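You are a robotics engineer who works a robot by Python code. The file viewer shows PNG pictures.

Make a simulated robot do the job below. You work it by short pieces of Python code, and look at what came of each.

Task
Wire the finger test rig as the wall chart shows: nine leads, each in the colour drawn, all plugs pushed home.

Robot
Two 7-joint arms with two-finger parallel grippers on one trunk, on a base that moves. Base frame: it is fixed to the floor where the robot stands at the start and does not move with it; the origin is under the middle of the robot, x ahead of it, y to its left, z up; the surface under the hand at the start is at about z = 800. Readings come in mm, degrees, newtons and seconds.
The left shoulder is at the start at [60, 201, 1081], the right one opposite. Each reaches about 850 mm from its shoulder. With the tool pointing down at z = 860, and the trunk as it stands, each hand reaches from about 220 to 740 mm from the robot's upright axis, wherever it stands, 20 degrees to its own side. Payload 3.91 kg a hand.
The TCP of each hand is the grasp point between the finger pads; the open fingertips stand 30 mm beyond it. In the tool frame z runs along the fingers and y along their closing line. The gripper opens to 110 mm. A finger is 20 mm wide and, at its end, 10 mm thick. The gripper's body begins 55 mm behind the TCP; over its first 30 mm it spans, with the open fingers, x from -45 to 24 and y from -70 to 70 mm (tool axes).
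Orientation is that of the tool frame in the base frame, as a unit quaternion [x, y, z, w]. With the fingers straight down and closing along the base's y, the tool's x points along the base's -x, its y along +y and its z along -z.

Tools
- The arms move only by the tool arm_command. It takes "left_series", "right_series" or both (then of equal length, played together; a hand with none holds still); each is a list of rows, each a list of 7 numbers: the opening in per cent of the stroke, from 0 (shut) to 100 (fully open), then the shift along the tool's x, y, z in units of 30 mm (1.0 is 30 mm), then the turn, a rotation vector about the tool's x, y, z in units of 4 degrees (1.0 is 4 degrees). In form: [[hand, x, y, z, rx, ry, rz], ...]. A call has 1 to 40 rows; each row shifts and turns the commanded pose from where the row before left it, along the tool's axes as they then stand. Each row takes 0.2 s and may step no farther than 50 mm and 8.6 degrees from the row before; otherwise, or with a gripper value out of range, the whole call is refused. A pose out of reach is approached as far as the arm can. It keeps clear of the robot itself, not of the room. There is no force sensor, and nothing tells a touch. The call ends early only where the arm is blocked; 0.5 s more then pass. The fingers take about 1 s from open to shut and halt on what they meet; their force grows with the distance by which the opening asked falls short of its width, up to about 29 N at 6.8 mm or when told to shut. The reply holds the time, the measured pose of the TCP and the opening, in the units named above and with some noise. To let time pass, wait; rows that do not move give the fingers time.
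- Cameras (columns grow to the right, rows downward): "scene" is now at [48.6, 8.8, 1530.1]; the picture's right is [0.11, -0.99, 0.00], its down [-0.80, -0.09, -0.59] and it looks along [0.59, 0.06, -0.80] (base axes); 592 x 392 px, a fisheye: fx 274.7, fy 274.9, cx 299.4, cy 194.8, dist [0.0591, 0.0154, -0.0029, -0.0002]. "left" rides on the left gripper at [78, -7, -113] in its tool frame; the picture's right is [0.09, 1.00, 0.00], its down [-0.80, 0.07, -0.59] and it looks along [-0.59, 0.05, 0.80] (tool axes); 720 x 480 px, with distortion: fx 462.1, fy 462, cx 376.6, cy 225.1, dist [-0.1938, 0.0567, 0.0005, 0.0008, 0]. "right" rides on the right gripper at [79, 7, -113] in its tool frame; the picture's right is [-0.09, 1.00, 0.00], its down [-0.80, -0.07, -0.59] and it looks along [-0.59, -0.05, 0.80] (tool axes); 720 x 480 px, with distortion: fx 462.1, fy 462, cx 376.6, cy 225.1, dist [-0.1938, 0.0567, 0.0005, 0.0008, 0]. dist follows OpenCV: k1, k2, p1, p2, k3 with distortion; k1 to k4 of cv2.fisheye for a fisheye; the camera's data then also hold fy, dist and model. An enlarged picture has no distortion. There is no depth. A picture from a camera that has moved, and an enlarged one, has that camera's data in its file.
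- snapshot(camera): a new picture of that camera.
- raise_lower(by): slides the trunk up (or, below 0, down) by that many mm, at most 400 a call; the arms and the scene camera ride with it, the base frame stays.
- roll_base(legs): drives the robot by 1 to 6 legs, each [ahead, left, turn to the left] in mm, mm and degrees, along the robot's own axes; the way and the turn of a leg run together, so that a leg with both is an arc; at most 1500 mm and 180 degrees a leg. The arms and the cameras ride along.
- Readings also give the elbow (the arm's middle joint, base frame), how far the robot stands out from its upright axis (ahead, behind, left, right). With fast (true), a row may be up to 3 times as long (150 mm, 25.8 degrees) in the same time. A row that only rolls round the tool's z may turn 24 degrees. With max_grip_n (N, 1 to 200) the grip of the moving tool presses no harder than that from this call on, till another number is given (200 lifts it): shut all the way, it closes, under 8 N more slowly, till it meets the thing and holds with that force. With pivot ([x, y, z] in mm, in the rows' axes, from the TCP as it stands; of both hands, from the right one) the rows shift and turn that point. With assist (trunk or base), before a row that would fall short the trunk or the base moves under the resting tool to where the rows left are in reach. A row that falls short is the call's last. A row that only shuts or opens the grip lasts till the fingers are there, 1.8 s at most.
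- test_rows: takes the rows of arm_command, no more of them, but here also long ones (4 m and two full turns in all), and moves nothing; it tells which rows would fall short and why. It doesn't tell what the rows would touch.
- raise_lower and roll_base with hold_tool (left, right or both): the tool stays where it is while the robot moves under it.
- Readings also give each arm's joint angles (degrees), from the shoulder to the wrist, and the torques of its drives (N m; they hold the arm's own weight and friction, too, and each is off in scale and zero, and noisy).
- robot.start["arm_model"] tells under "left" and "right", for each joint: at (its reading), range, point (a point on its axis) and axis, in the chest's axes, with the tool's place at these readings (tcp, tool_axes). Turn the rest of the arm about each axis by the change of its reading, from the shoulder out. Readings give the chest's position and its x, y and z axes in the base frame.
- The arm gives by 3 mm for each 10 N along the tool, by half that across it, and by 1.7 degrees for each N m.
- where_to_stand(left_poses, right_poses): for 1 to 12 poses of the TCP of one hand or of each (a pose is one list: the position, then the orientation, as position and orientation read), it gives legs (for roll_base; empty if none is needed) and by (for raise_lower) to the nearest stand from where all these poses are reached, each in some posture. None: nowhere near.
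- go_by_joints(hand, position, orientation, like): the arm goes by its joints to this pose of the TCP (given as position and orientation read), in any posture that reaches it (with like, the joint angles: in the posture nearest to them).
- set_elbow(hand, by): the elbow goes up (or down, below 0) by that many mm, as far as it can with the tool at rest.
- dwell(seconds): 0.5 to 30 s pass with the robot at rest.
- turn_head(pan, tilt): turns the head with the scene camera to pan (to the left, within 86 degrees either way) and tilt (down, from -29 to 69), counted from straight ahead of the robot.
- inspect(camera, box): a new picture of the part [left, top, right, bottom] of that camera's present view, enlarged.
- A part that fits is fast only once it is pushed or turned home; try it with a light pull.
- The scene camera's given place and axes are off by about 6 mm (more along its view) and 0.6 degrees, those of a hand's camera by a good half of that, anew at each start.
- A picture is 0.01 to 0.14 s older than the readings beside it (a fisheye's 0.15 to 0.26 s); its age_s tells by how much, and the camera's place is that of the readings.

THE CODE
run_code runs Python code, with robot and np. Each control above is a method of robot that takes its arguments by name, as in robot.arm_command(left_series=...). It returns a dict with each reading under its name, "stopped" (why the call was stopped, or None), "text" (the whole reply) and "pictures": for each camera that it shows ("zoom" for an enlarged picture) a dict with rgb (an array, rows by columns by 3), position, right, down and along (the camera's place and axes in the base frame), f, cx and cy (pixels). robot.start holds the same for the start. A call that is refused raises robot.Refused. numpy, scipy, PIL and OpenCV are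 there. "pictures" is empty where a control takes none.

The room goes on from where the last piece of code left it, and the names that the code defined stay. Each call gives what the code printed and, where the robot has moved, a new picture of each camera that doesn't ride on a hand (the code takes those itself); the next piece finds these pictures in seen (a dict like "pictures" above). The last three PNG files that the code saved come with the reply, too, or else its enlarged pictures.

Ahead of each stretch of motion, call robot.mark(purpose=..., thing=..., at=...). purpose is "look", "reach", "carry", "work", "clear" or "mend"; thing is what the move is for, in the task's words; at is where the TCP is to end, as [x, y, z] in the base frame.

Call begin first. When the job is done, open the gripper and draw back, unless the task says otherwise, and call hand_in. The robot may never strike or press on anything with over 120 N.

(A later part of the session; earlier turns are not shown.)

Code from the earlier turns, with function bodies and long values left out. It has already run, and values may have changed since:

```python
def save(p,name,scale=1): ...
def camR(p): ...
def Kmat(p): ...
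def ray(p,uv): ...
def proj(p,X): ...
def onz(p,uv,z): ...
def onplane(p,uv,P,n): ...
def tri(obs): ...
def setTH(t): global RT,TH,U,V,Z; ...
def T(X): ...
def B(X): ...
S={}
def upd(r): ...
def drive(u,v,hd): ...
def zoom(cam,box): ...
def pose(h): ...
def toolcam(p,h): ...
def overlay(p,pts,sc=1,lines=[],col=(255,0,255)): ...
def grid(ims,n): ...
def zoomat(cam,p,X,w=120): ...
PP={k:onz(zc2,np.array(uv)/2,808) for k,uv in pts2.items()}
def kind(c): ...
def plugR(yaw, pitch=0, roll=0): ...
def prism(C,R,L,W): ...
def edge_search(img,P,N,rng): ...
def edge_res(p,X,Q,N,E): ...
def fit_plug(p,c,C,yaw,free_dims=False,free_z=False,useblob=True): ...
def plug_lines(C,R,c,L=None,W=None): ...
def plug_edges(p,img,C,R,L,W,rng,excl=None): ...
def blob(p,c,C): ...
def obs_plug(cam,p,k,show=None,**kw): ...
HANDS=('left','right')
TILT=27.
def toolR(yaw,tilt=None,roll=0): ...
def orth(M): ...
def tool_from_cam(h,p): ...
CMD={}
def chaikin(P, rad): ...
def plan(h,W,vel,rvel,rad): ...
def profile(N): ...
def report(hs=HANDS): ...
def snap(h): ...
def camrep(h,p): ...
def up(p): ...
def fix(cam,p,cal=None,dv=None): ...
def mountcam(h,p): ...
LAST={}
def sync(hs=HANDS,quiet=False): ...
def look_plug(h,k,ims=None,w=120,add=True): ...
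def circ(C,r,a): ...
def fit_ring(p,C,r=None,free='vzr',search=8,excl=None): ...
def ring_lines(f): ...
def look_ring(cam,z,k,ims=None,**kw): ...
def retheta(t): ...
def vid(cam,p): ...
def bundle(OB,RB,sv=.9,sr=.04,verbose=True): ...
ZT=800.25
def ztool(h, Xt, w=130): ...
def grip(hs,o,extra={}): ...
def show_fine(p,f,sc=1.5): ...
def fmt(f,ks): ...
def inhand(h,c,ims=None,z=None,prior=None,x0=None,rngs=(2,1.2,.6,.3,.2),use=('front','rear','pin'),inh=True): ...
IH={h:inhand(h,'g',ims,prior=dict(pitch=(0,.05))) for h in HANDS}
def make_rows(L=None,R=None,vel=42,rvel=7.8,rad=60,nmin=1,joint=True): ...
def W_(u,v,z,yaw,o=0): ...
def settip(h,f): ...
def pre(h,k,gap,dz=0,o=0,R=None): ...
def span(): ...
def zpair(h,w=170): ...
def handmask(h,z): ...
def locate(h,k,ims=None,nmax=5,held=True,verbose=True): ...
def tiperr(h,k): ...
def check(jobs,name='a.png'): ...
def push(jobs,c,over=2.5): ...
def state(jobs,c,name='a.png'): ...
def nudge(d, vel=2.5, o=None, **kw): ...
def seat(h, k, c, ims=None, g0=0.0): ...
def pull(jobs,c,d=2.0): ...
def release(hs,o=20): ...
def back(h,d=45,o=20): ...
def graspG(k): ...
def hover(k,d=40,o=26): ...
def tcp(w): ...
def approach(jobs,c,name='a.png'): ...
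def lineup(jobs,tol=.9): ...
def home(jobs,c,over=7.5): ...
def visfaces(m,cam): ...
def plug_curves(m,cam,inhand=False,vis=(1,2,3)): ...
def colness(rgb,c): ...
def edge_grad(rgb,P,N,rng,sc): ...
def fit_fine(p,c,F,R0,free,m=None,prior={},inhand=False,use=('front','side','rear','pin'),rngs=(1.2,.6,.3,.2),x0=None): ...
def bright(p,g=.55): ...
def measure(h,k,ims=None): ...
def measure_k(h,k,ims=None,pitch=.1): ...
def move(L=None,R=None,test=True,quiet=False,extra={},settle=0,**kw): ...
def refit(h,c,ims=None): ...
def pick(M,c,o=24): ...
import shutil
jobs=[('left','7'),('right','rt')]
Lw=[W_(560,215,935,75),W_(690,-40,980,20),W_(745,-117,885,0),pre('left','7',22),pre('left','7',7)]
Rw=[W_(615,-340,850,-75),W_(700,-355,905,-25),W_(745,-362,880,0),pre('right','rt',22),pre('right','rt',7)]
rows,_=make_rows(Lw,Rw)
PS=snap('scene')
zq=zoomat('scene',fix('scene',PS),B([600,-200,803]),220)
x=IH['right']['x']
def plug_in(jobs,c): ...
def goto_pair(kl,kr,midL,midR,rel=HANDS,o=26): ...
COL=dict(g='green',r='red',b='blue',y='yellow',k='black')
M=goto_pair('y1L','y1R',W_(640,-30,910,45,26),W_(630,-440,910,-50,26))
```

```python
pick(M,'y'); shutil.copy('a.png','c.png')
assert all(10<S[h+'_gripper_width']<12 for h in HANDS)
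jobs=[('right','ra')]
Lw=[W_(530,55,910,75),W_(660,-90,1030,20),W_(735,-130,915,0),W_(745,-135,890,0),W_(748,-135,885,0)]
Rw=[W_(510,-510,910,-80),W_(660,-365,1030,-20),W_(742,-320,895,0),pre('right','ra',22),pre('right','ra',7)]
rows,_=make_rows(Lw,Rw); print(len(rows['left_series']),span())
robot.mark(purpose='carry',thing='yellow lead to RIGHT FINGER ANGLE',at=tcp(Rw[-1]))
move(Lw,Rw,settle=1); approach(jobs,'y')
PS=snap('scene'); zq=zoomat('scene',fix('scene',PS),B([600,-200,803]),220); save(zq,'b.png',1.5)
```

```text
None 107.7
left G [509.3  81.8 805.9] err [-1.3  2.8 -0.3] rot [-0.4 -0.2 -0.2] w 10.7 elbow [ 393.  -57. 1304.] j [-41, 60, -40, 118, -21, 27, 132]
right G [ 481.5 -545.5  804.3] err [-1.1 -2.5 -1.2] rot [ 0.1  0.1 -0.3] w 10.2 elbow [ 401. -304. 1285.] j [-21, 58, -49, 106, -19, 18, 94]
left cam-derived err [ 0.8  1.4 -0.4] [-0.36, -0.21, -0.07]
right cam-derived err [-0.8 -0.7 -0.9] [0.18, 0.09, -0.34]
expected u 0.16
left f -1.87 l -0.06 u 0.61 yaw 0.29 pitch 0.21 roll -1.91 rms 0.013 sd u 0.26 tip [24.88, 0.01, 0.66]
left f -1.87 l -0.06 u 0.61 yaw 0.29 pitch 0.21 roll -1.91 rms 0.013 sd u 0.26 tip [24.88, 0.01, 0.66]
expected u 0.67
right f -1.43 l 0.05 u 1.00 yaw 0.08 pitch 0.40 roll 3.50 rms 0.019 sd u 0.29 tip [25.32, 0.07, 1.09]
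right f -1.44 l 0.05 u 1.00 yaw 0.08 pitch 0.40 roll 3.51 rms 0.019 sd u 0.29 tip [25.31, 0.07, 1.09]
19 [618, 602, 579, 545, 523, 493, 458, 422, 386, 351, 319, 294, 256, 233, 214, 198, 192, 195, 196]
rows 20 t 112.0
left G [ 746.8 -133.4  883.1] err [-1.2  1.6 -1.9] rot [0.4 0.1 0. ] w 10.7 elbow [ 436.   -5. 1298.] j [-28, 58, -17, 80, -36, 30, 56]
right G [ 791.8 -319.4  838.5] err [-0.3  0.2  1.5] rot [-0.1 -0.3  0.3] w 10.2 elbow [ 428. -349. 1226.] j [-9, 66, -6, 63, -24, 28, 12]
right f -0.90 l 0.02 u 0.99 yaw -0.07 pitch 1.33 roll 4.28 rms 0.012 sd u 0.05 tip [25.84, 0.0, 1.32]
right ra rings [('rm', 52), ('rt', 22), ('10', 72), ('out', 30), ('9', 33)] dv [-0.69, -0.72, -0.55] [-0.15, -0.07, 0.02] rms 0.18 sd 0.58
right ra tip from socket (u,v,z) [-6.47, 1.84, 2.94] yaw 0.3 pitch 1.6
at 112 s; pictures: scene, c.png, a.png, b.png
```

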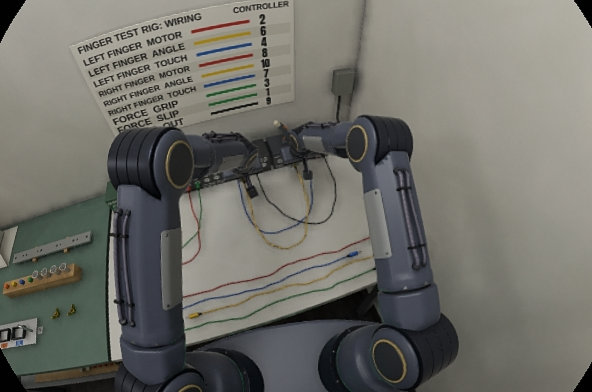

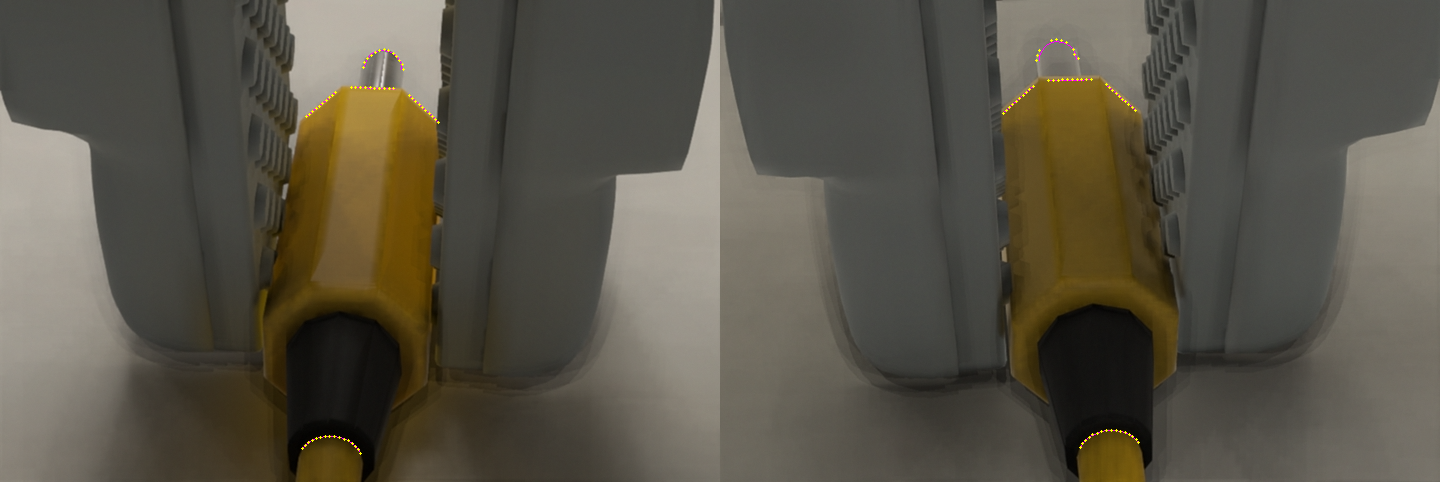

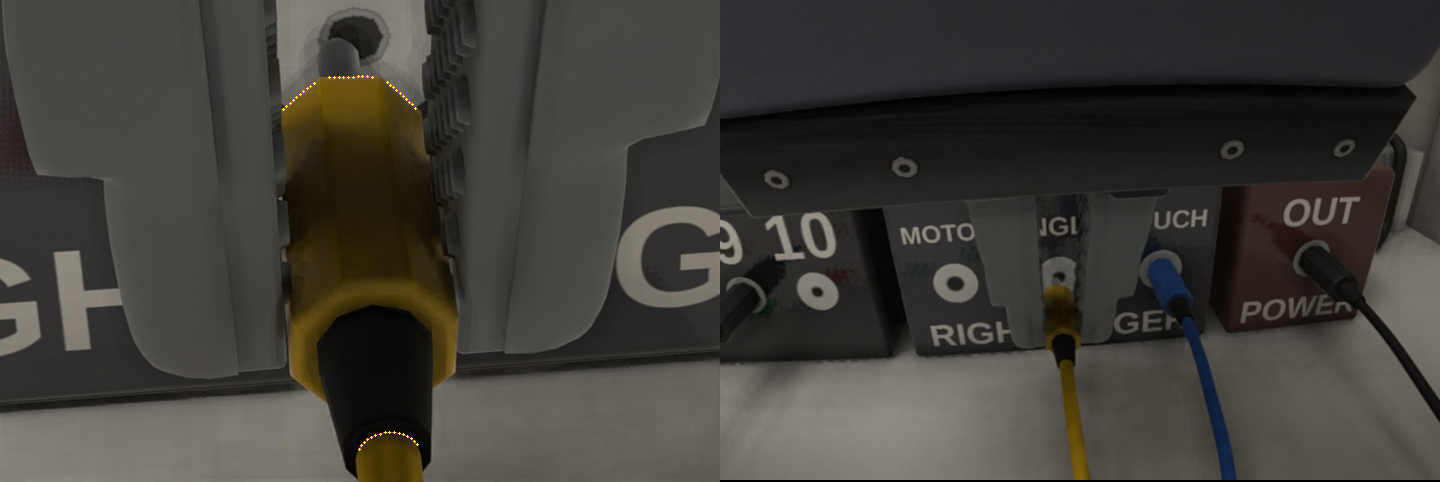

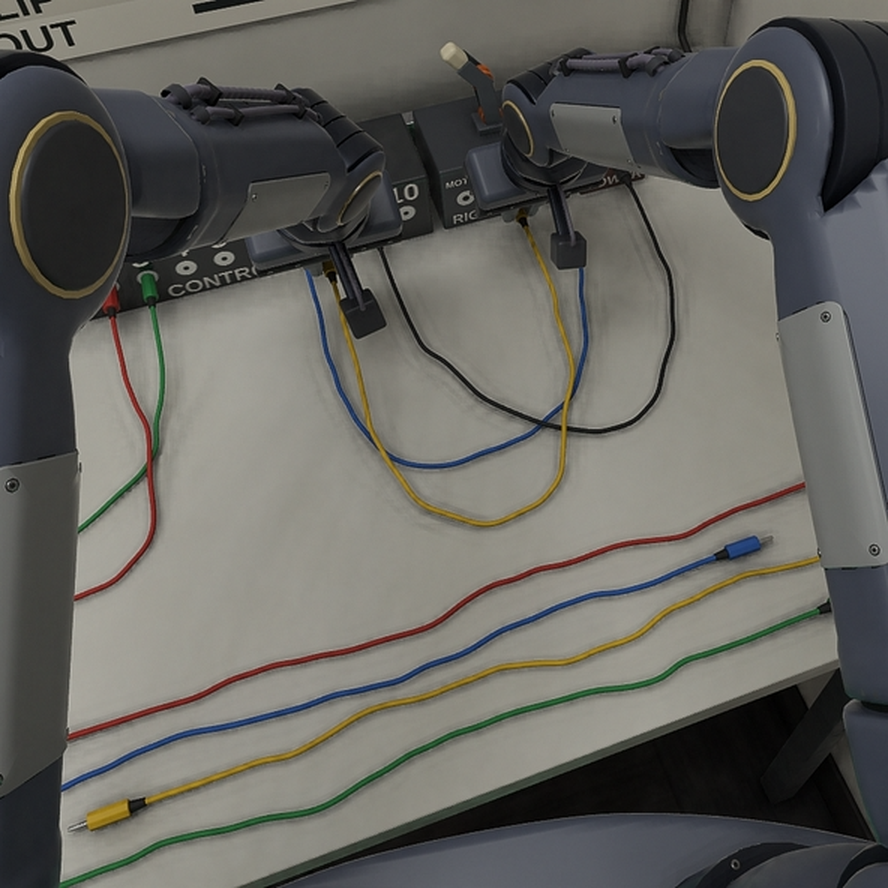

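```python
plug_in(jobs,'y')
```

```text
right ra tip from socket (u,v,z) [-2.44, 0.4, -1.03] yaw -0.2 pitch 1.0
rows 8 t 114.3
right G [ 812.2 -319.8  835.3] err [-7.9 -0.2 -1.5] rot [-0.1  1.  -0.1] w 10.2 elbow [ 438. -348. 1201.] j [-8, 70, -4, 53, -23, 34, 10]
right depth by hand 14.9 from aim [-6.66, 0.07, -0.46] J6 -4.81
right ra GAP 0.52 ring dz 0.01 l 0.18 yaw 0.07 pitch 1.42 roll 4.41 rms 0.013
   hand from aim [1.99, 0.03, -0.5] J6 -0.54
right ra GAP 0.51 ring dz 0.02 l 0.14 yaw 0.17 pitch 1.48 roll 4.48 rms 0.010
after pull [0.51]
at 115 s; pictures: scene, b.png, a.png
```

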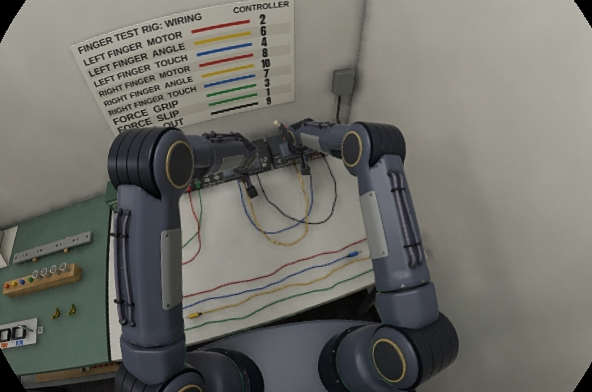

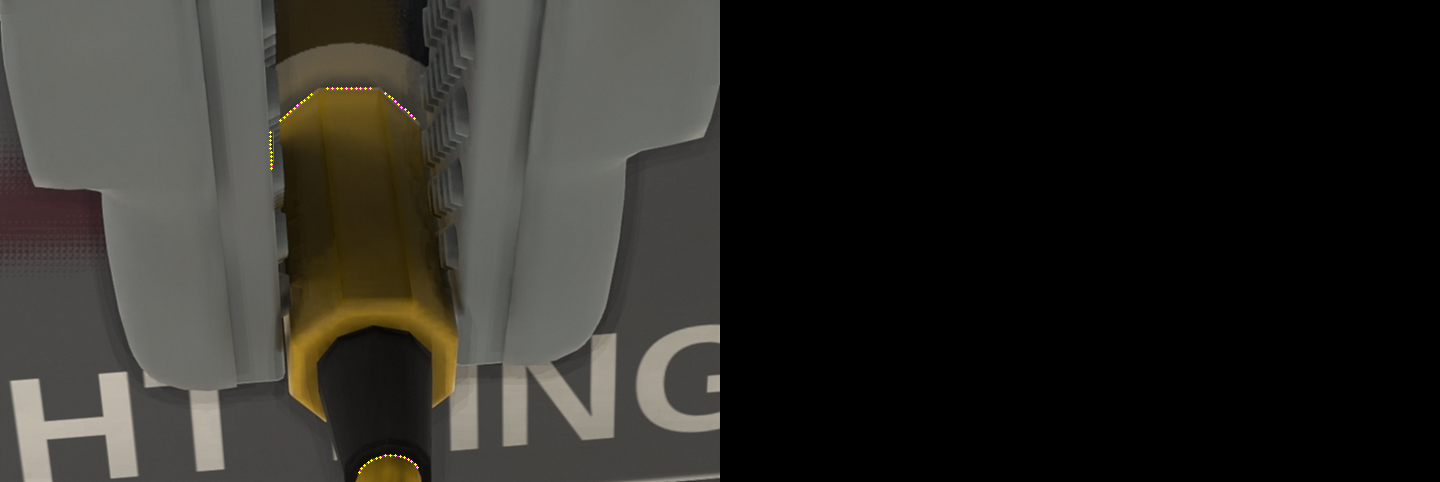

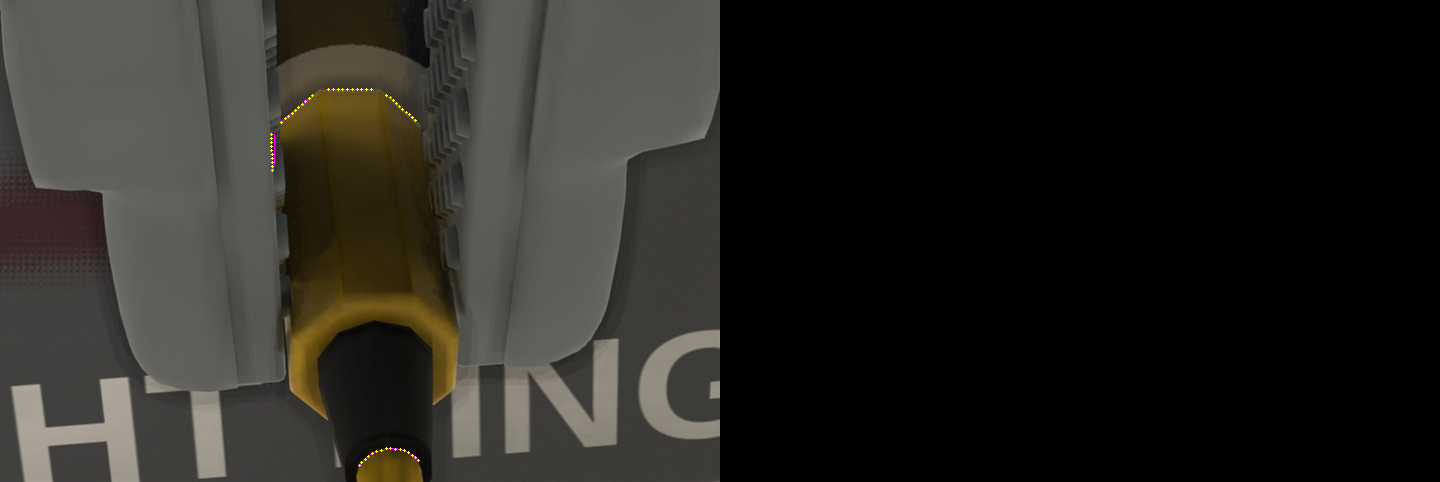

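```python
def here(h): return (CMD[h][0].copy(),CMD[h][1],CMD[h][2])
sync(['left'],quiet=True); release(['right'])
jobs=[('left','10')]
Lw=[here('left'),W_(752,-212,882,0),pre('left','10',22),pre('left','10',7)]
Rw=[back('right'),W_(620,-420,915,-50,26),hover('r2R',75),hover('r2R')]
robot.mark(purpose='carry',thing='yellow lead to controller 10',at=tcp(Lw[-1]))
move(Lw,Rw,settle=1); approach(jobs,'y')
```

```text
t 115.8 None {'right': 20.2}
rows 17 t 119.5
left G [ 792.1 -219.6  837.9] err [-0.5 -1.   0.4] rot [-0.1 -0.1  0.2] w 10.7 elbow [ 467.  -57. 1205.] j [-27, 76, -13, 52, -32, 40, 54]
right G [ 455.6 -456.1  842.1] err [-0.4 -2.6  0.7] rot [ 0.  -0.1  0.2] w 26.7 elbow [ 357. -216. 1317.] j [-42, 57, -56, 119, -8, 18, 91]
left f -1.86 l -0.01 u 0.61 yaw 0.46 pitch 0.27 roll -1.91 rms 0.013 sd u 0.05 tip [24.89, 0.11, 0.67]
left 10 rings [('rm', 72), ('8', 72), ('ra', 48), ('7', 42), ('6', 72)] dv [-0.56, 0.41, 0.52] [0.15, -0.06, -0.02] rms 0.13 sd 0.45
left 10 tip from socket (u,v,z) [-7.48, -0.97, 1.73] yaw 0.6 pitch 0.4
at 120 s; pictures: scene, a.png
```

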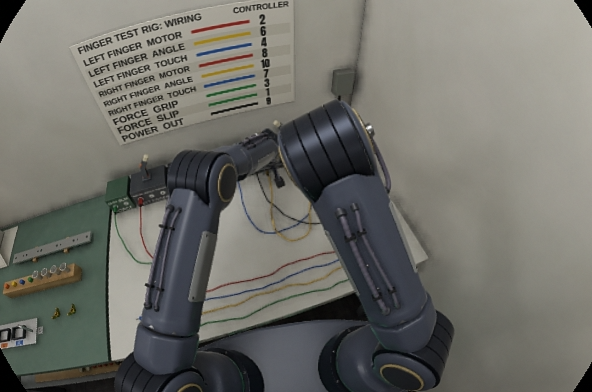

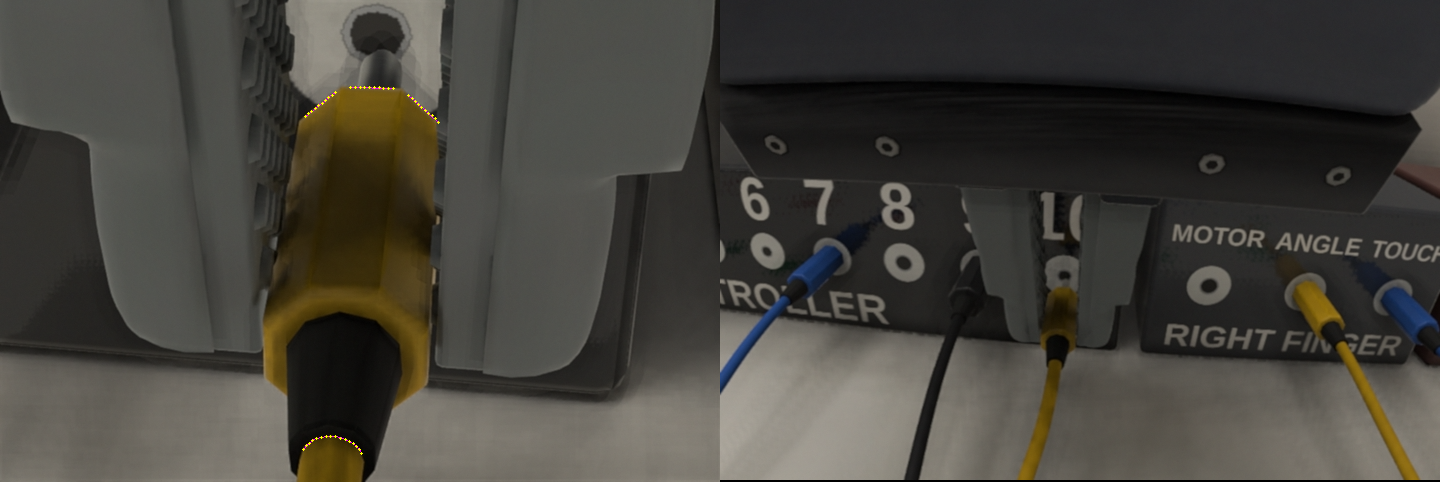

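```python
plug_in(jobs,'y')
```

```text
left 10 tip from socket (u,v,z) [-2.53, 0.05, -1.13] yaw 0.1 pitch -0.1
rows 8 t 121.9
left G [ 812.7 -219.8  837.3] err [-8.4 -1.1 -0.2] rot [0.1 1.2 0.2] w 10.7 elbow [ 480.  -55. 1180.] j [-24, 80, -10, 42, -30, 46, 48]
left depth by hand 12.9 from aim [-8.64, 0.09, 0.85] J6 -3.11
left 10 GAP 0.01 ring dz 0.02 l -0.01 yaw 0.31 pitch 0.06 roll -1.86 rms 0.011
   hand from aim [1.94, 0.16, 0.53] J6 -0.32
left 10 GAP 0.21 ring dz 0.01 l -0.00 yaw 0.10 pitch 1.11 roll -2.52 rms 0.014
after pull [0.21]
at 122 s; pictures: scene, b.png, a.png
```

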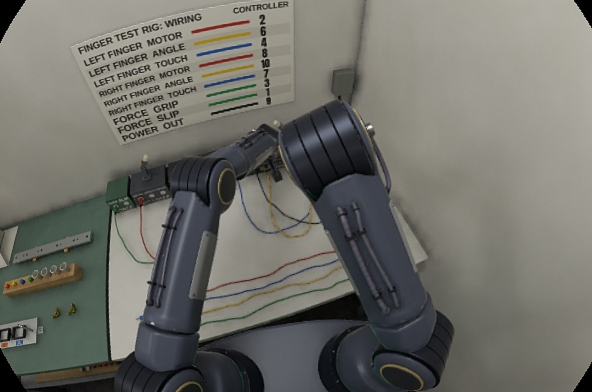

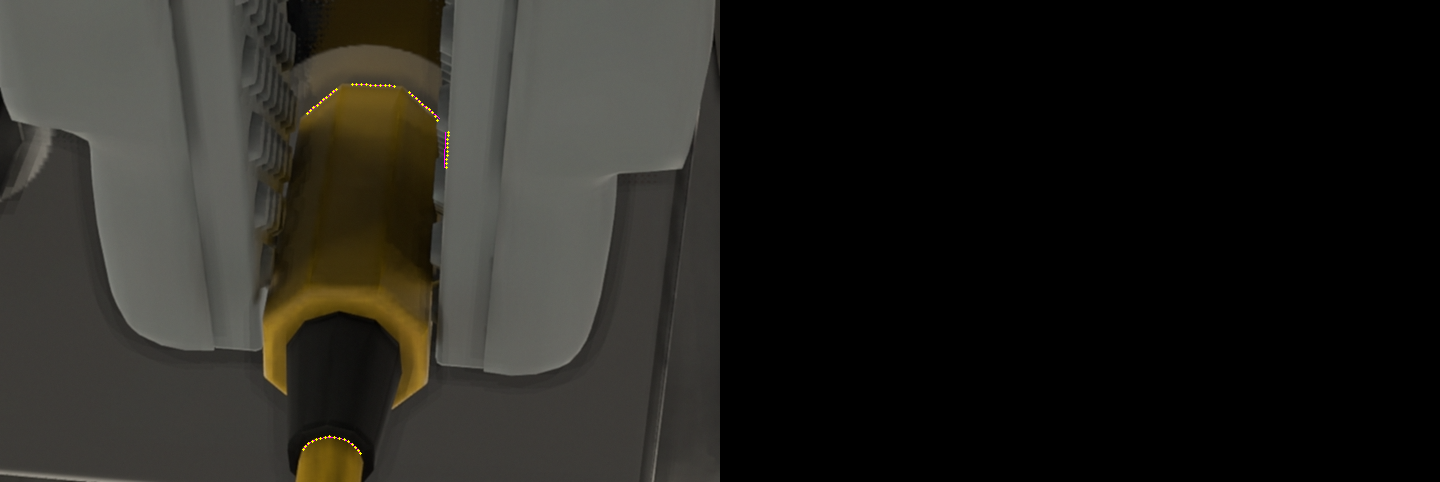

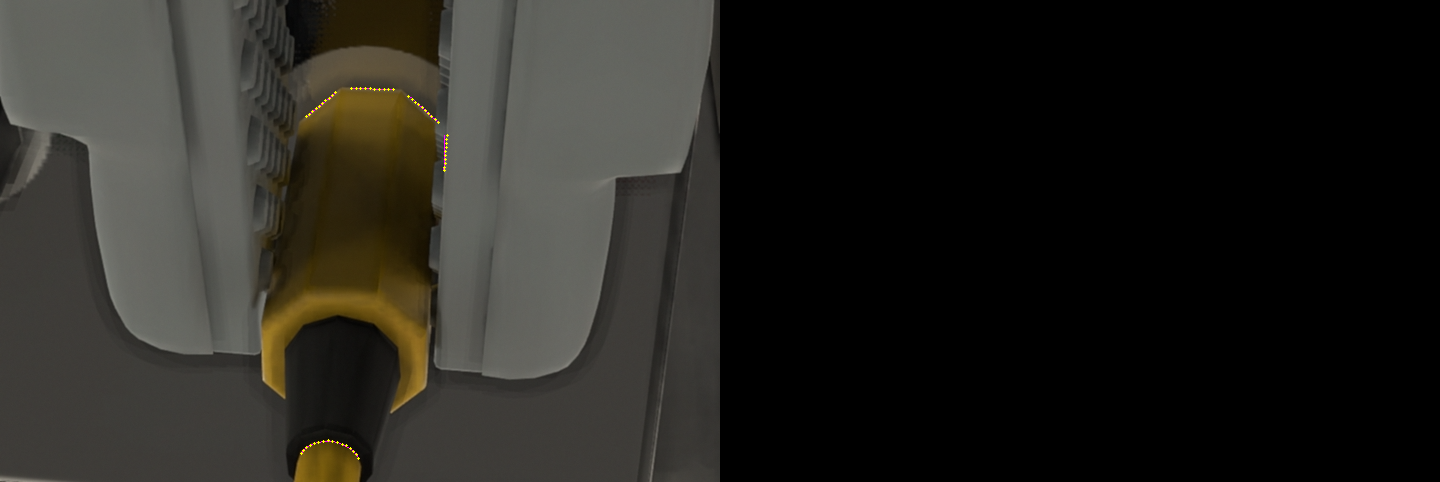

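```python
release(['left'])
Lw=[back('left'),W_(620,-30,915,45,26),hover('r2L',75),hover('r2L')]
robot.mark(purpose='reach',thing='both plugs of the red lead',at=tcp(Lw[-1]))
move(Lw,settle=1); sync(); ims=[]; M={h:measure(h,k,ims) for h,k in(('left','r2L'),('right','r2R'))}
grid(ims+[up(LAST['left']),up(LAST['right'])],2).save('b.png')
```

```text
t 123.2 None {'left': 19.7}
rows 17 t 127.0
left G [450.9 133.9 842.7] err [-1.9  0.1  1.3] rot [ 0.4  0.  -0. ] w 25.9 elbow [ 353.  -43. 1341.] j [-47, 53, -51, 132, -21, 22, 128]
left cam-derived err [-1.5  0.6  2.9] [0.38, -0.04, 0.08]
right cam-derived err [-0.2  0.   1.4] [0.08, -0.25, 0.16]
left r2L [452.3 152.9 808.1] moved [-0.3  1.3  1.6] yaw 90.3 f -1.92 l -0.16 u 1.63 roll -3.99 rms 0.015 cost 0.31 table 801.5
right r2R [ 454.8 -471.4  805.8] moved [-1.2 -0.1 -0.8] yaw -89.9 f 1.27 l -0.07 u -0.75 roll -4.34 rms 0.020 cost 0.29 table 799.1
at 127 s; pictures: scene, b.png
```

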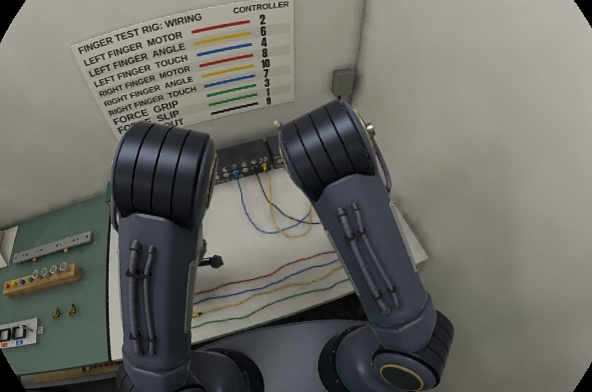

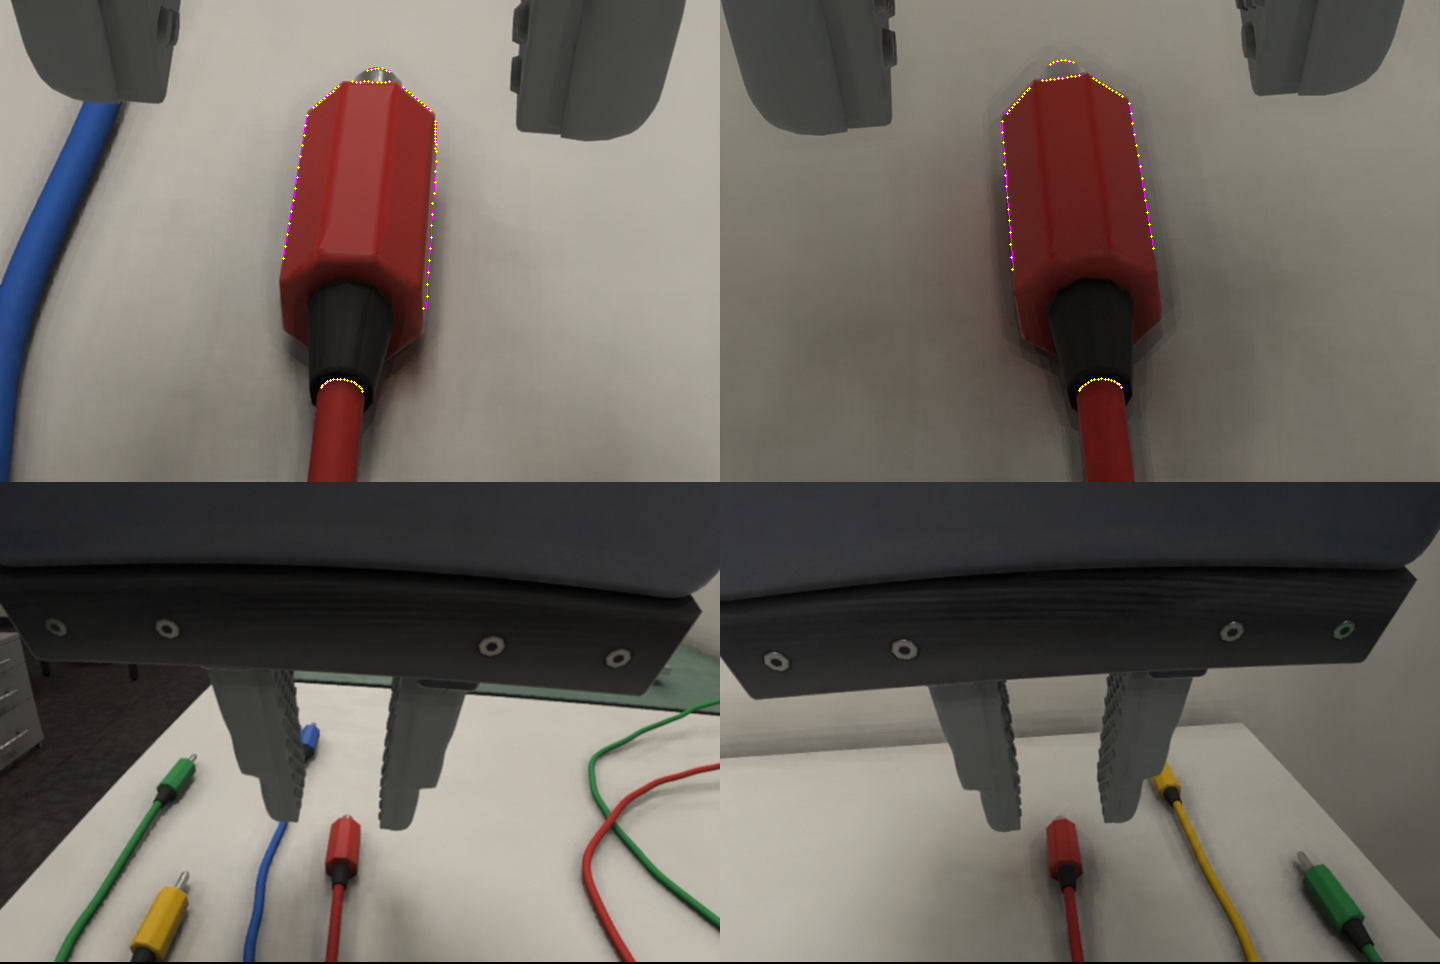

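```python
def pick(M,c,o=22):
    Wp={}
    for h,(C,yaw,g) in M.items():
        P,R=tool_from_cam(h,LAST[h]); CMD[h][0]=P+30*R[:,2]; CMD[h][1]=R
        G=C-1.6*plugR(yaw)[:,0]; G[2]=C[2]-g['h']+1.3+10*np.sin(np.radians(TILT)); R=toolR(yaw)
        Wp[h]=[(G-14*R[:,2],R,o),(G,R,o)]
    rows,new=make_rows(Wp.get('left'),Wp.get('right'),vel=15,rad=10)
    for k in rows: rows[k]+=[[o/1.1,0,0,0,0,0,0],[0,0,0,0,0,0,0]]
    t=robot.test_rows(**rows)['text']; assert 'every row is in reach' in t,t
    r=upd(robot.arm_command(**rows)); CMD.update(new)
    for h in M: CMD[h][2]=0
    print(r['stopped'],r['t']); report(list(M)); sync(list(M)); ims=[]
    for h,(C,yaw,g) in M.items():
        z=ztool(h,[0,0,30],150); P,R=pose(h); za=(CMD[h][0][2]+(P+30*R[:,2])[2])/2
        ue=.5*(g['h']-1.0-10*np.sin(np.radians(TILT)))+.5*(ZT+g['h']-za); print('expected u %.2f'%ue)
        IH[h]=inhand(h,c,None,z=z,prior=dict(pitch=(0,.25),roll=(0,10),u=(ue,.5)),use=('front','rear','pin') if c not in 'rk' else('front','rear'),x0=dict(u=ue,f=.5),rngs=(2,1.5,.8,.4,.2)); settip(h,IH[h])
        ims.append(up(show_fine(fix(h,mountcam(h,z)),IH[h],1)))
    grid(ims,2).save('c.png')
pick(M,'r')
assert all(11.8<S[h+'_gripper_width']<13.5 for h in HANDS)
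jobs=[('right','rm')]
Lw=[W_(480,120,915,75),W_(640,-40,1040,20),W_(735,-88,915,0),W_(745,-92,890,0),W_(748,-92,885,0)]
Rw=[W_(480,-440,915,-80),W_(640,-320,1040,-20),W_(742,-278,895,0),pre('right','rm',22),pre('right','rm',7)]
rows,_=make_rows(Lw,Rw); print(len(rows['left_series']),span())
robot.mark(purpose='carry',thing='red lead to RIGHT FINGER MOTOR',at=tcp(Rw[-1]))
move(Lw,Rw,settle=1); approach(jobs,'r')
PS=snap('scene'); zq=zoomat('scene',fix('scene',PS),B([600,-200,803]),220); save(zq,'b.png',1.5)
```

```text
None 128.9
left G [452.9 150.2 805.1] err [ 0.5 -1.1 -2.2] rot [-0.2 -0.1  0.1] w 12.7 elbow [ 396.  -53. 1306.] j [-41, 60, -49, 131, -20, 13, 127]
right G [ 457.8 -471.3  805.7] err [ 2.9 -1.5  0.7] rot [-0.4  0.1  0.1] w 12.7 elbow [ 389. -222. 1286.] j [-36, 63, -53, 117, -7, 12, 91]
left cam-derived err [ 1.6 -1.6 -0.8] [-0.1, -0.07, 0.21]
right cam-derived err [ 3.2 -0.6 -1.4] [-0.4, 0.02, 0.01]
expected u 1.07
left f 1.33 l -0.11 u 1.68 yaw -0.02 pitch 0.30 roll -4.42 rms 0.009 sd u 0.28 tip [23.93, -0.11, 1.74]
expected u 1.69
right f 1.92 l -0.26 u 0.64 yaw -0.74 pitch -0.30 roll 0.46 rms 0.010 sd u 0.28 tip [24.52, -0.39, 0.59]
19 [613, 597, 574, 541, 518, 488, 453, 417, 382, 347, 316, 288, 254, 233, 214, 198, 192, 195, 196]
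rows 20 t 133.1
left G [745.6 -93.1 883.8] err [-2.4 -1.1 -1.2] rot [ 0.  -0.1 -0.2] w 12.7 elbow [ 427.    3. 1307.] j [-28, 55, -22, 85, -30, 24, 49]
right G [ 792.3 -280.5  834.5] err [-0.6 -3.3 -3.1] rot [ 0.2  0.5 -0.4] w 12.7 elbow [ 434. -308. 1228.] j [-16, 68, -14, 62, -15, 28, 12]
right f 2.50 l -0.28 u 0.64 yaw -0.71 pitch 0.37 roll 0.15 rms 0.012 sd u 0.05 tip [25.09, -0.4, 0.7]
right rm rings [('rm', 31), ('10', 44), ('rt', 52), ('9', 24), ('8', 72)] dv [-0.66, -0.75, 0.3] [-0.14, 0.03, 0.16] rms 0.17 sd 0.47
right rm tip from socket (u,v,z) [-7.18, -1.97, -1.64] yaw -1.1 pitch -0.1
at 133 s; pictures: scene, c.png, a.png, b.png
```

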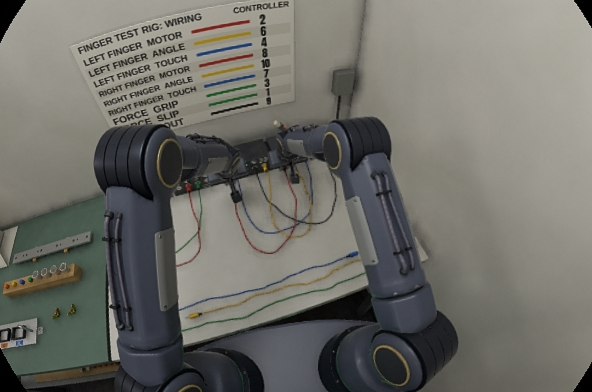

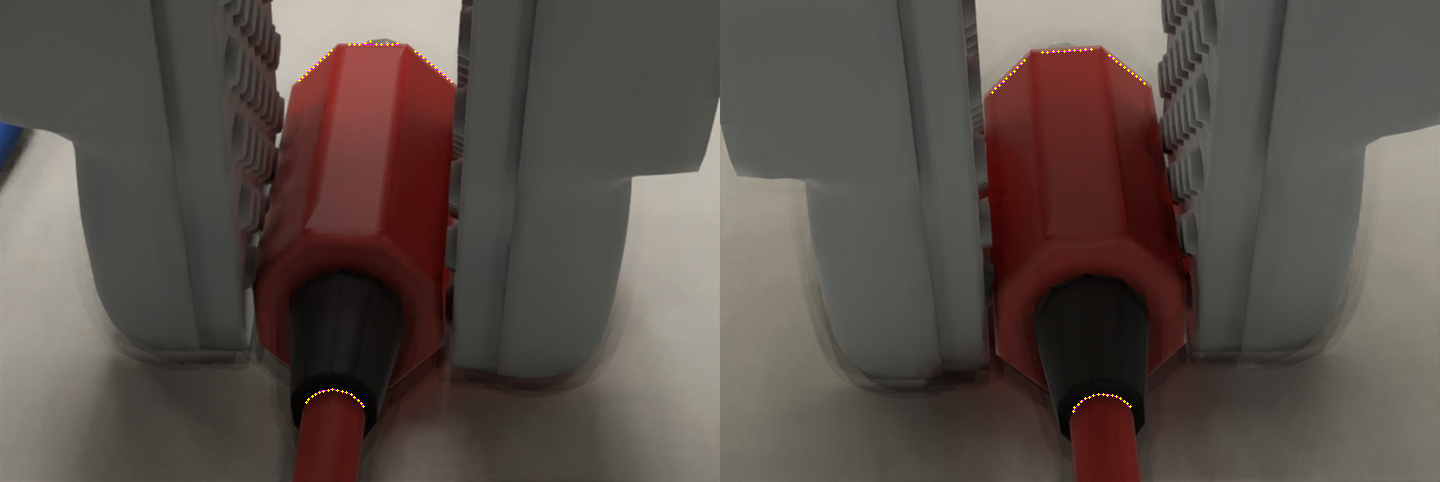

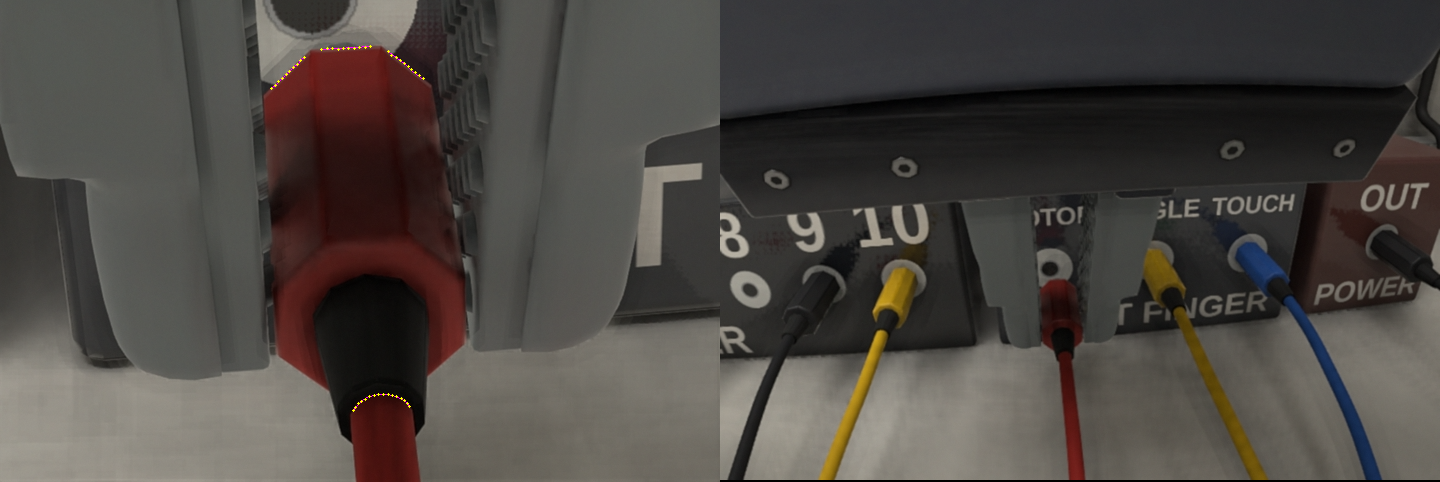

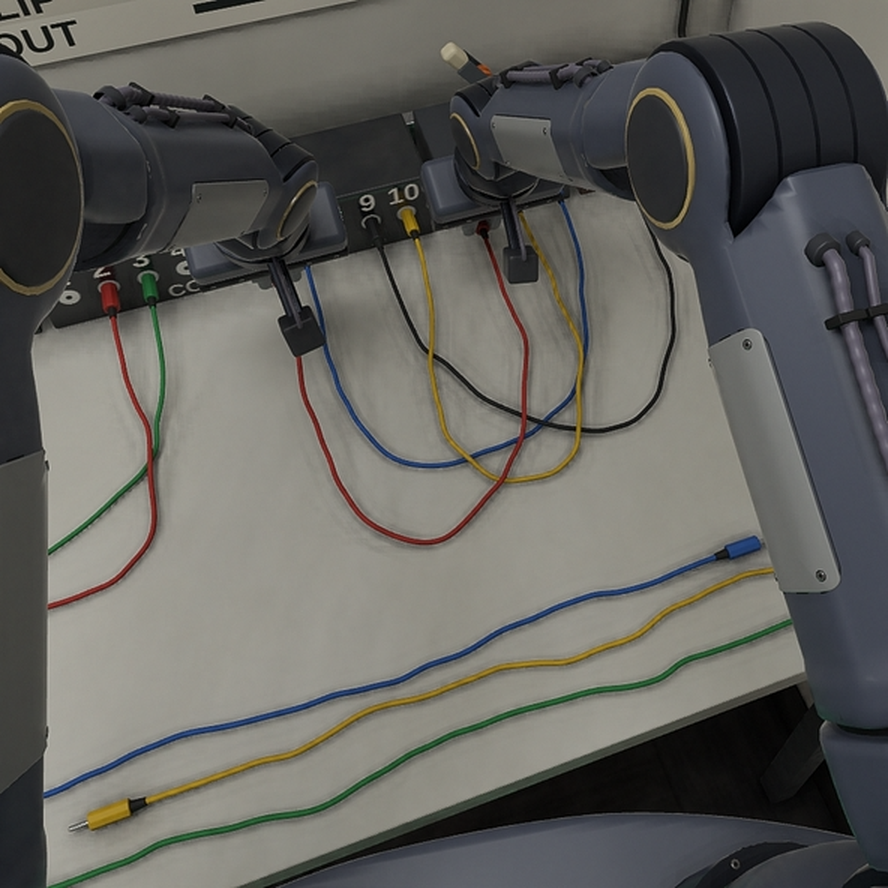

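```python
def plug_in(jobs,c):
    lineup(jobs); gaps=home(jobs,c)
    assert max(gaps)<1.3,'NOT HOME'
    g=pull(jobs,c); print('after pull',np.round(g,2).tolist()); assert max(g)<1.3,'came out'
plug_in(jobs,'r'); shutil.copy('a.png','c.png')
sync(['left'],quiet=True); release(['right'])
jobs=[('left','8')]
Lw=[here('left'),W_(750,-146,882,0),pre('left','8',24),pre('left','8',7)]
Rw=[back('right'),W_(690,-380,915,-25,24),W_(600,-440,925,-55,26),W_(570,-455,925,-65,26)]
robot.mark(purpose='carry',thing='red lead to controller 8',at=tcp(Lw[-1]))
move(Lw,Rw,settle=1); approach(jobs,'r')
```

```text
right rm tip from socket (u,v,z) [-2.18, 0.16, 0.65] yaw -0.5 pitch 0.3
rows 7 t 135.5
right G [ 810.5 -277.8  835.3] err [-6.2 -0.6 -2.2] rot [ 0.1  0.4 -0.1] w 12.7 elbow [ 439. -305. 1213.] j [-15, 71, -12, 55, -15, 32, 10]
right depth by hand 11.4 from aim [-6.0, -0.3, -0.2] J6 -3.51
right rm GAP 0.54 ring dz 0.05 l -0.00 yaw -0.34 pitch -2.36 roll -0.69 rms 0.017
   hand from aim [2.03, -0.28, -0.54] J6 0.49
right rm GAP 0.70 ring dz 0.03 l 0.01 yaw -0.37 pitch -1.53 roll -0.68 rms 0.015
after pull [0.7]
t 137.1 None {'right': 19.6}
rows 13 t 140.2
left G [ 792.9 -151.3  836.3] err [-0.6 -0.8 -0.1] rot [-0.2  0.1  0.1] w 12.7 elbow [ 468.  -31. 1235.] j [-25, 70, -18, 64, -27, 31, 47]
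right G [ 568.  -455.5  926. ] err [-2.  -0.5  1. ] rot [-0.   0.1 -0.1] w 25.8 elbow [ 326. -245. 1354.] j [-43, 49, -57, 104, -7, 28, 62]
left f 1.34 l -0.00 u 1.68 yaw 0.30 pitch 0.33 roll -4.40 rms 0.010 sd u 0.05 tip [23.94, 0.05, 1.74]
left 8 rings [('8', 18), ('6', 72), ('10', 50), ('5', 72), ('rm', 48)] dv [-0.41, -0.11, 1.45] [0.2, -0.03, 0.0] rms 0.14 sd 0.48
left 8 tip from socket (u,v,z) [-6.7, 0.62, 0.71] yaw 0.3 pitch 0.2
at 140 s; pictures: scene, b.png, c.png, a.png
```

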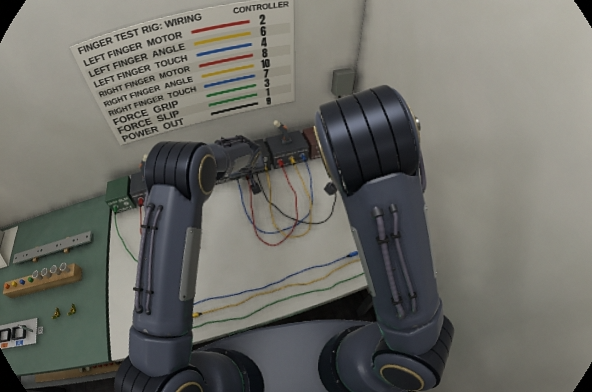

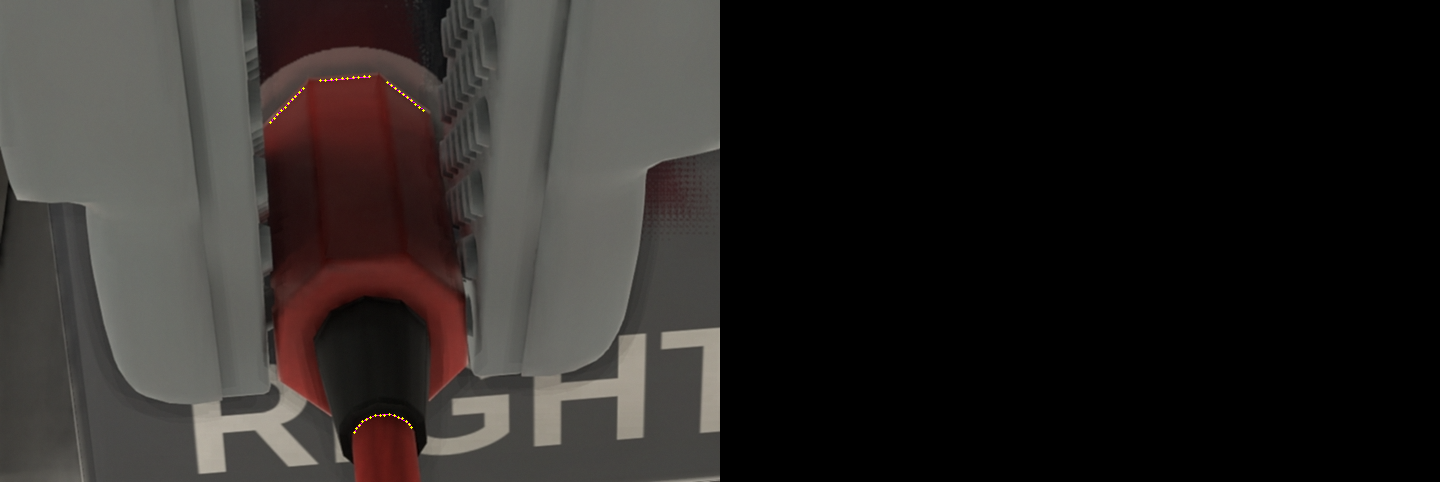

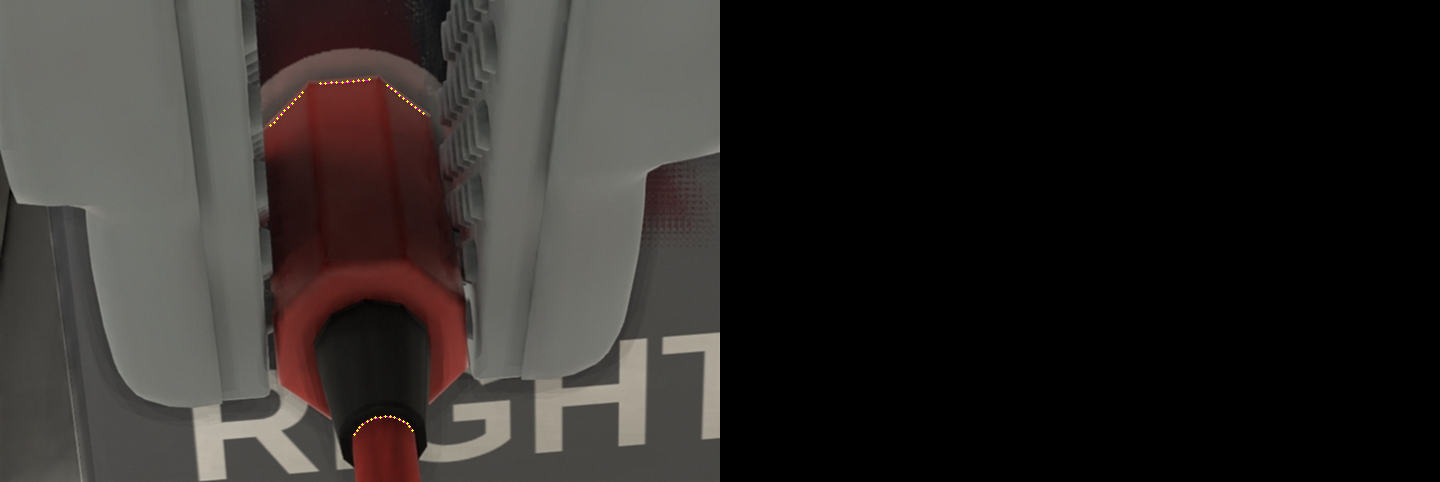

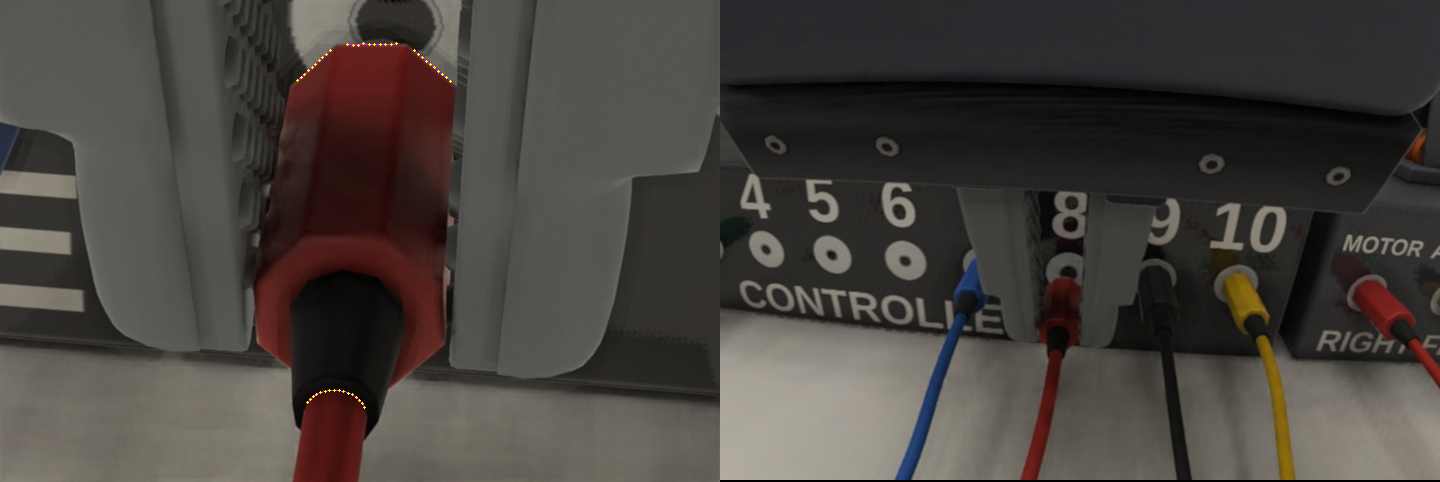

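```python
plug_in(jobs,'r')
release(['left'])
move([back('left',55),W_(700,-105,935,20,24)],quiet=True)
robot.mark(purpose='reach',thing='blue lead',at=B([423,234,832]).tolist())
r=drive(104,-45,10); print(r['stopped'],r['robot x, y, heading'],T([*r['robot x, y, heading'][:2],0]),r['stands out'])
sync(quiet=True); report()
Lw=[W_(540,200,925,70,26),hover('b2L',75),hover('b2L')]; Rw=[W_(530,-310,925,-75,26),hover('b2R',75),hover('b2R')]
rows,_=make_rows(Lw,Rw); print(robot.test_rows(**rows)['text'])
```

```text
left 8 tip from socket (u,v,z) [-1.94, 0.39, 0.06] yaw 0.3 pitch 0.3
rows 7 t 142.3
left G [ 808.5 -150.6  836.4] err [-9.4  0.   0. ] rot [-0.  1.  0.] w 12.7 elbow [ 478.  -23. 1218.] j [-22, 72, -16, 58, -26, 36, 44]
left depth by hand 9.4 from aim [-8.08, -0.02, 0.68] J6 -2.89
left 8 GAP 0.53 ring dz 0.02 l 0.19 yaw 0.73 pitch -1.29 roll -3.65 rms 0.019
   hand from aim [2.01, 0.06, 0.38] J6 0.0
left 8 GAP 0.66 ring dz 0.02 l 0.25 yaw 0.62 pitch -0.32 roll -4.11 rms 0.014
after pull [0.66]
t 143.7 None {'left': 19.6}
[0.2410768238592551, 36.62352881963085, 19.849999999999998]
None [114.7, -6.7, 31.7] [104.6 -47.6   0. ] [607.0, 287.0, 299.0, 305.0]
left G [667.8 136.6 932.8] err [-0.9  0.5 -1.9] rot [ 0.1  0.1 -0. ] w 24.0 elbow [ 340.   93. 1337.] j [-43, 53, -30, 87, -26, 37, 71]
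right G [ 667.9 -236.7  925.2] err [-0.8 -0.8 -1.1] rot [-0.1 -0.  -0. ] w 25.8 elbow [ 366. -119. 1349.] j [-43, 48, -57, 104, -7, 28, 62]
every row is in reach
at 148 s; pictures: scene, b.png, a.png
```

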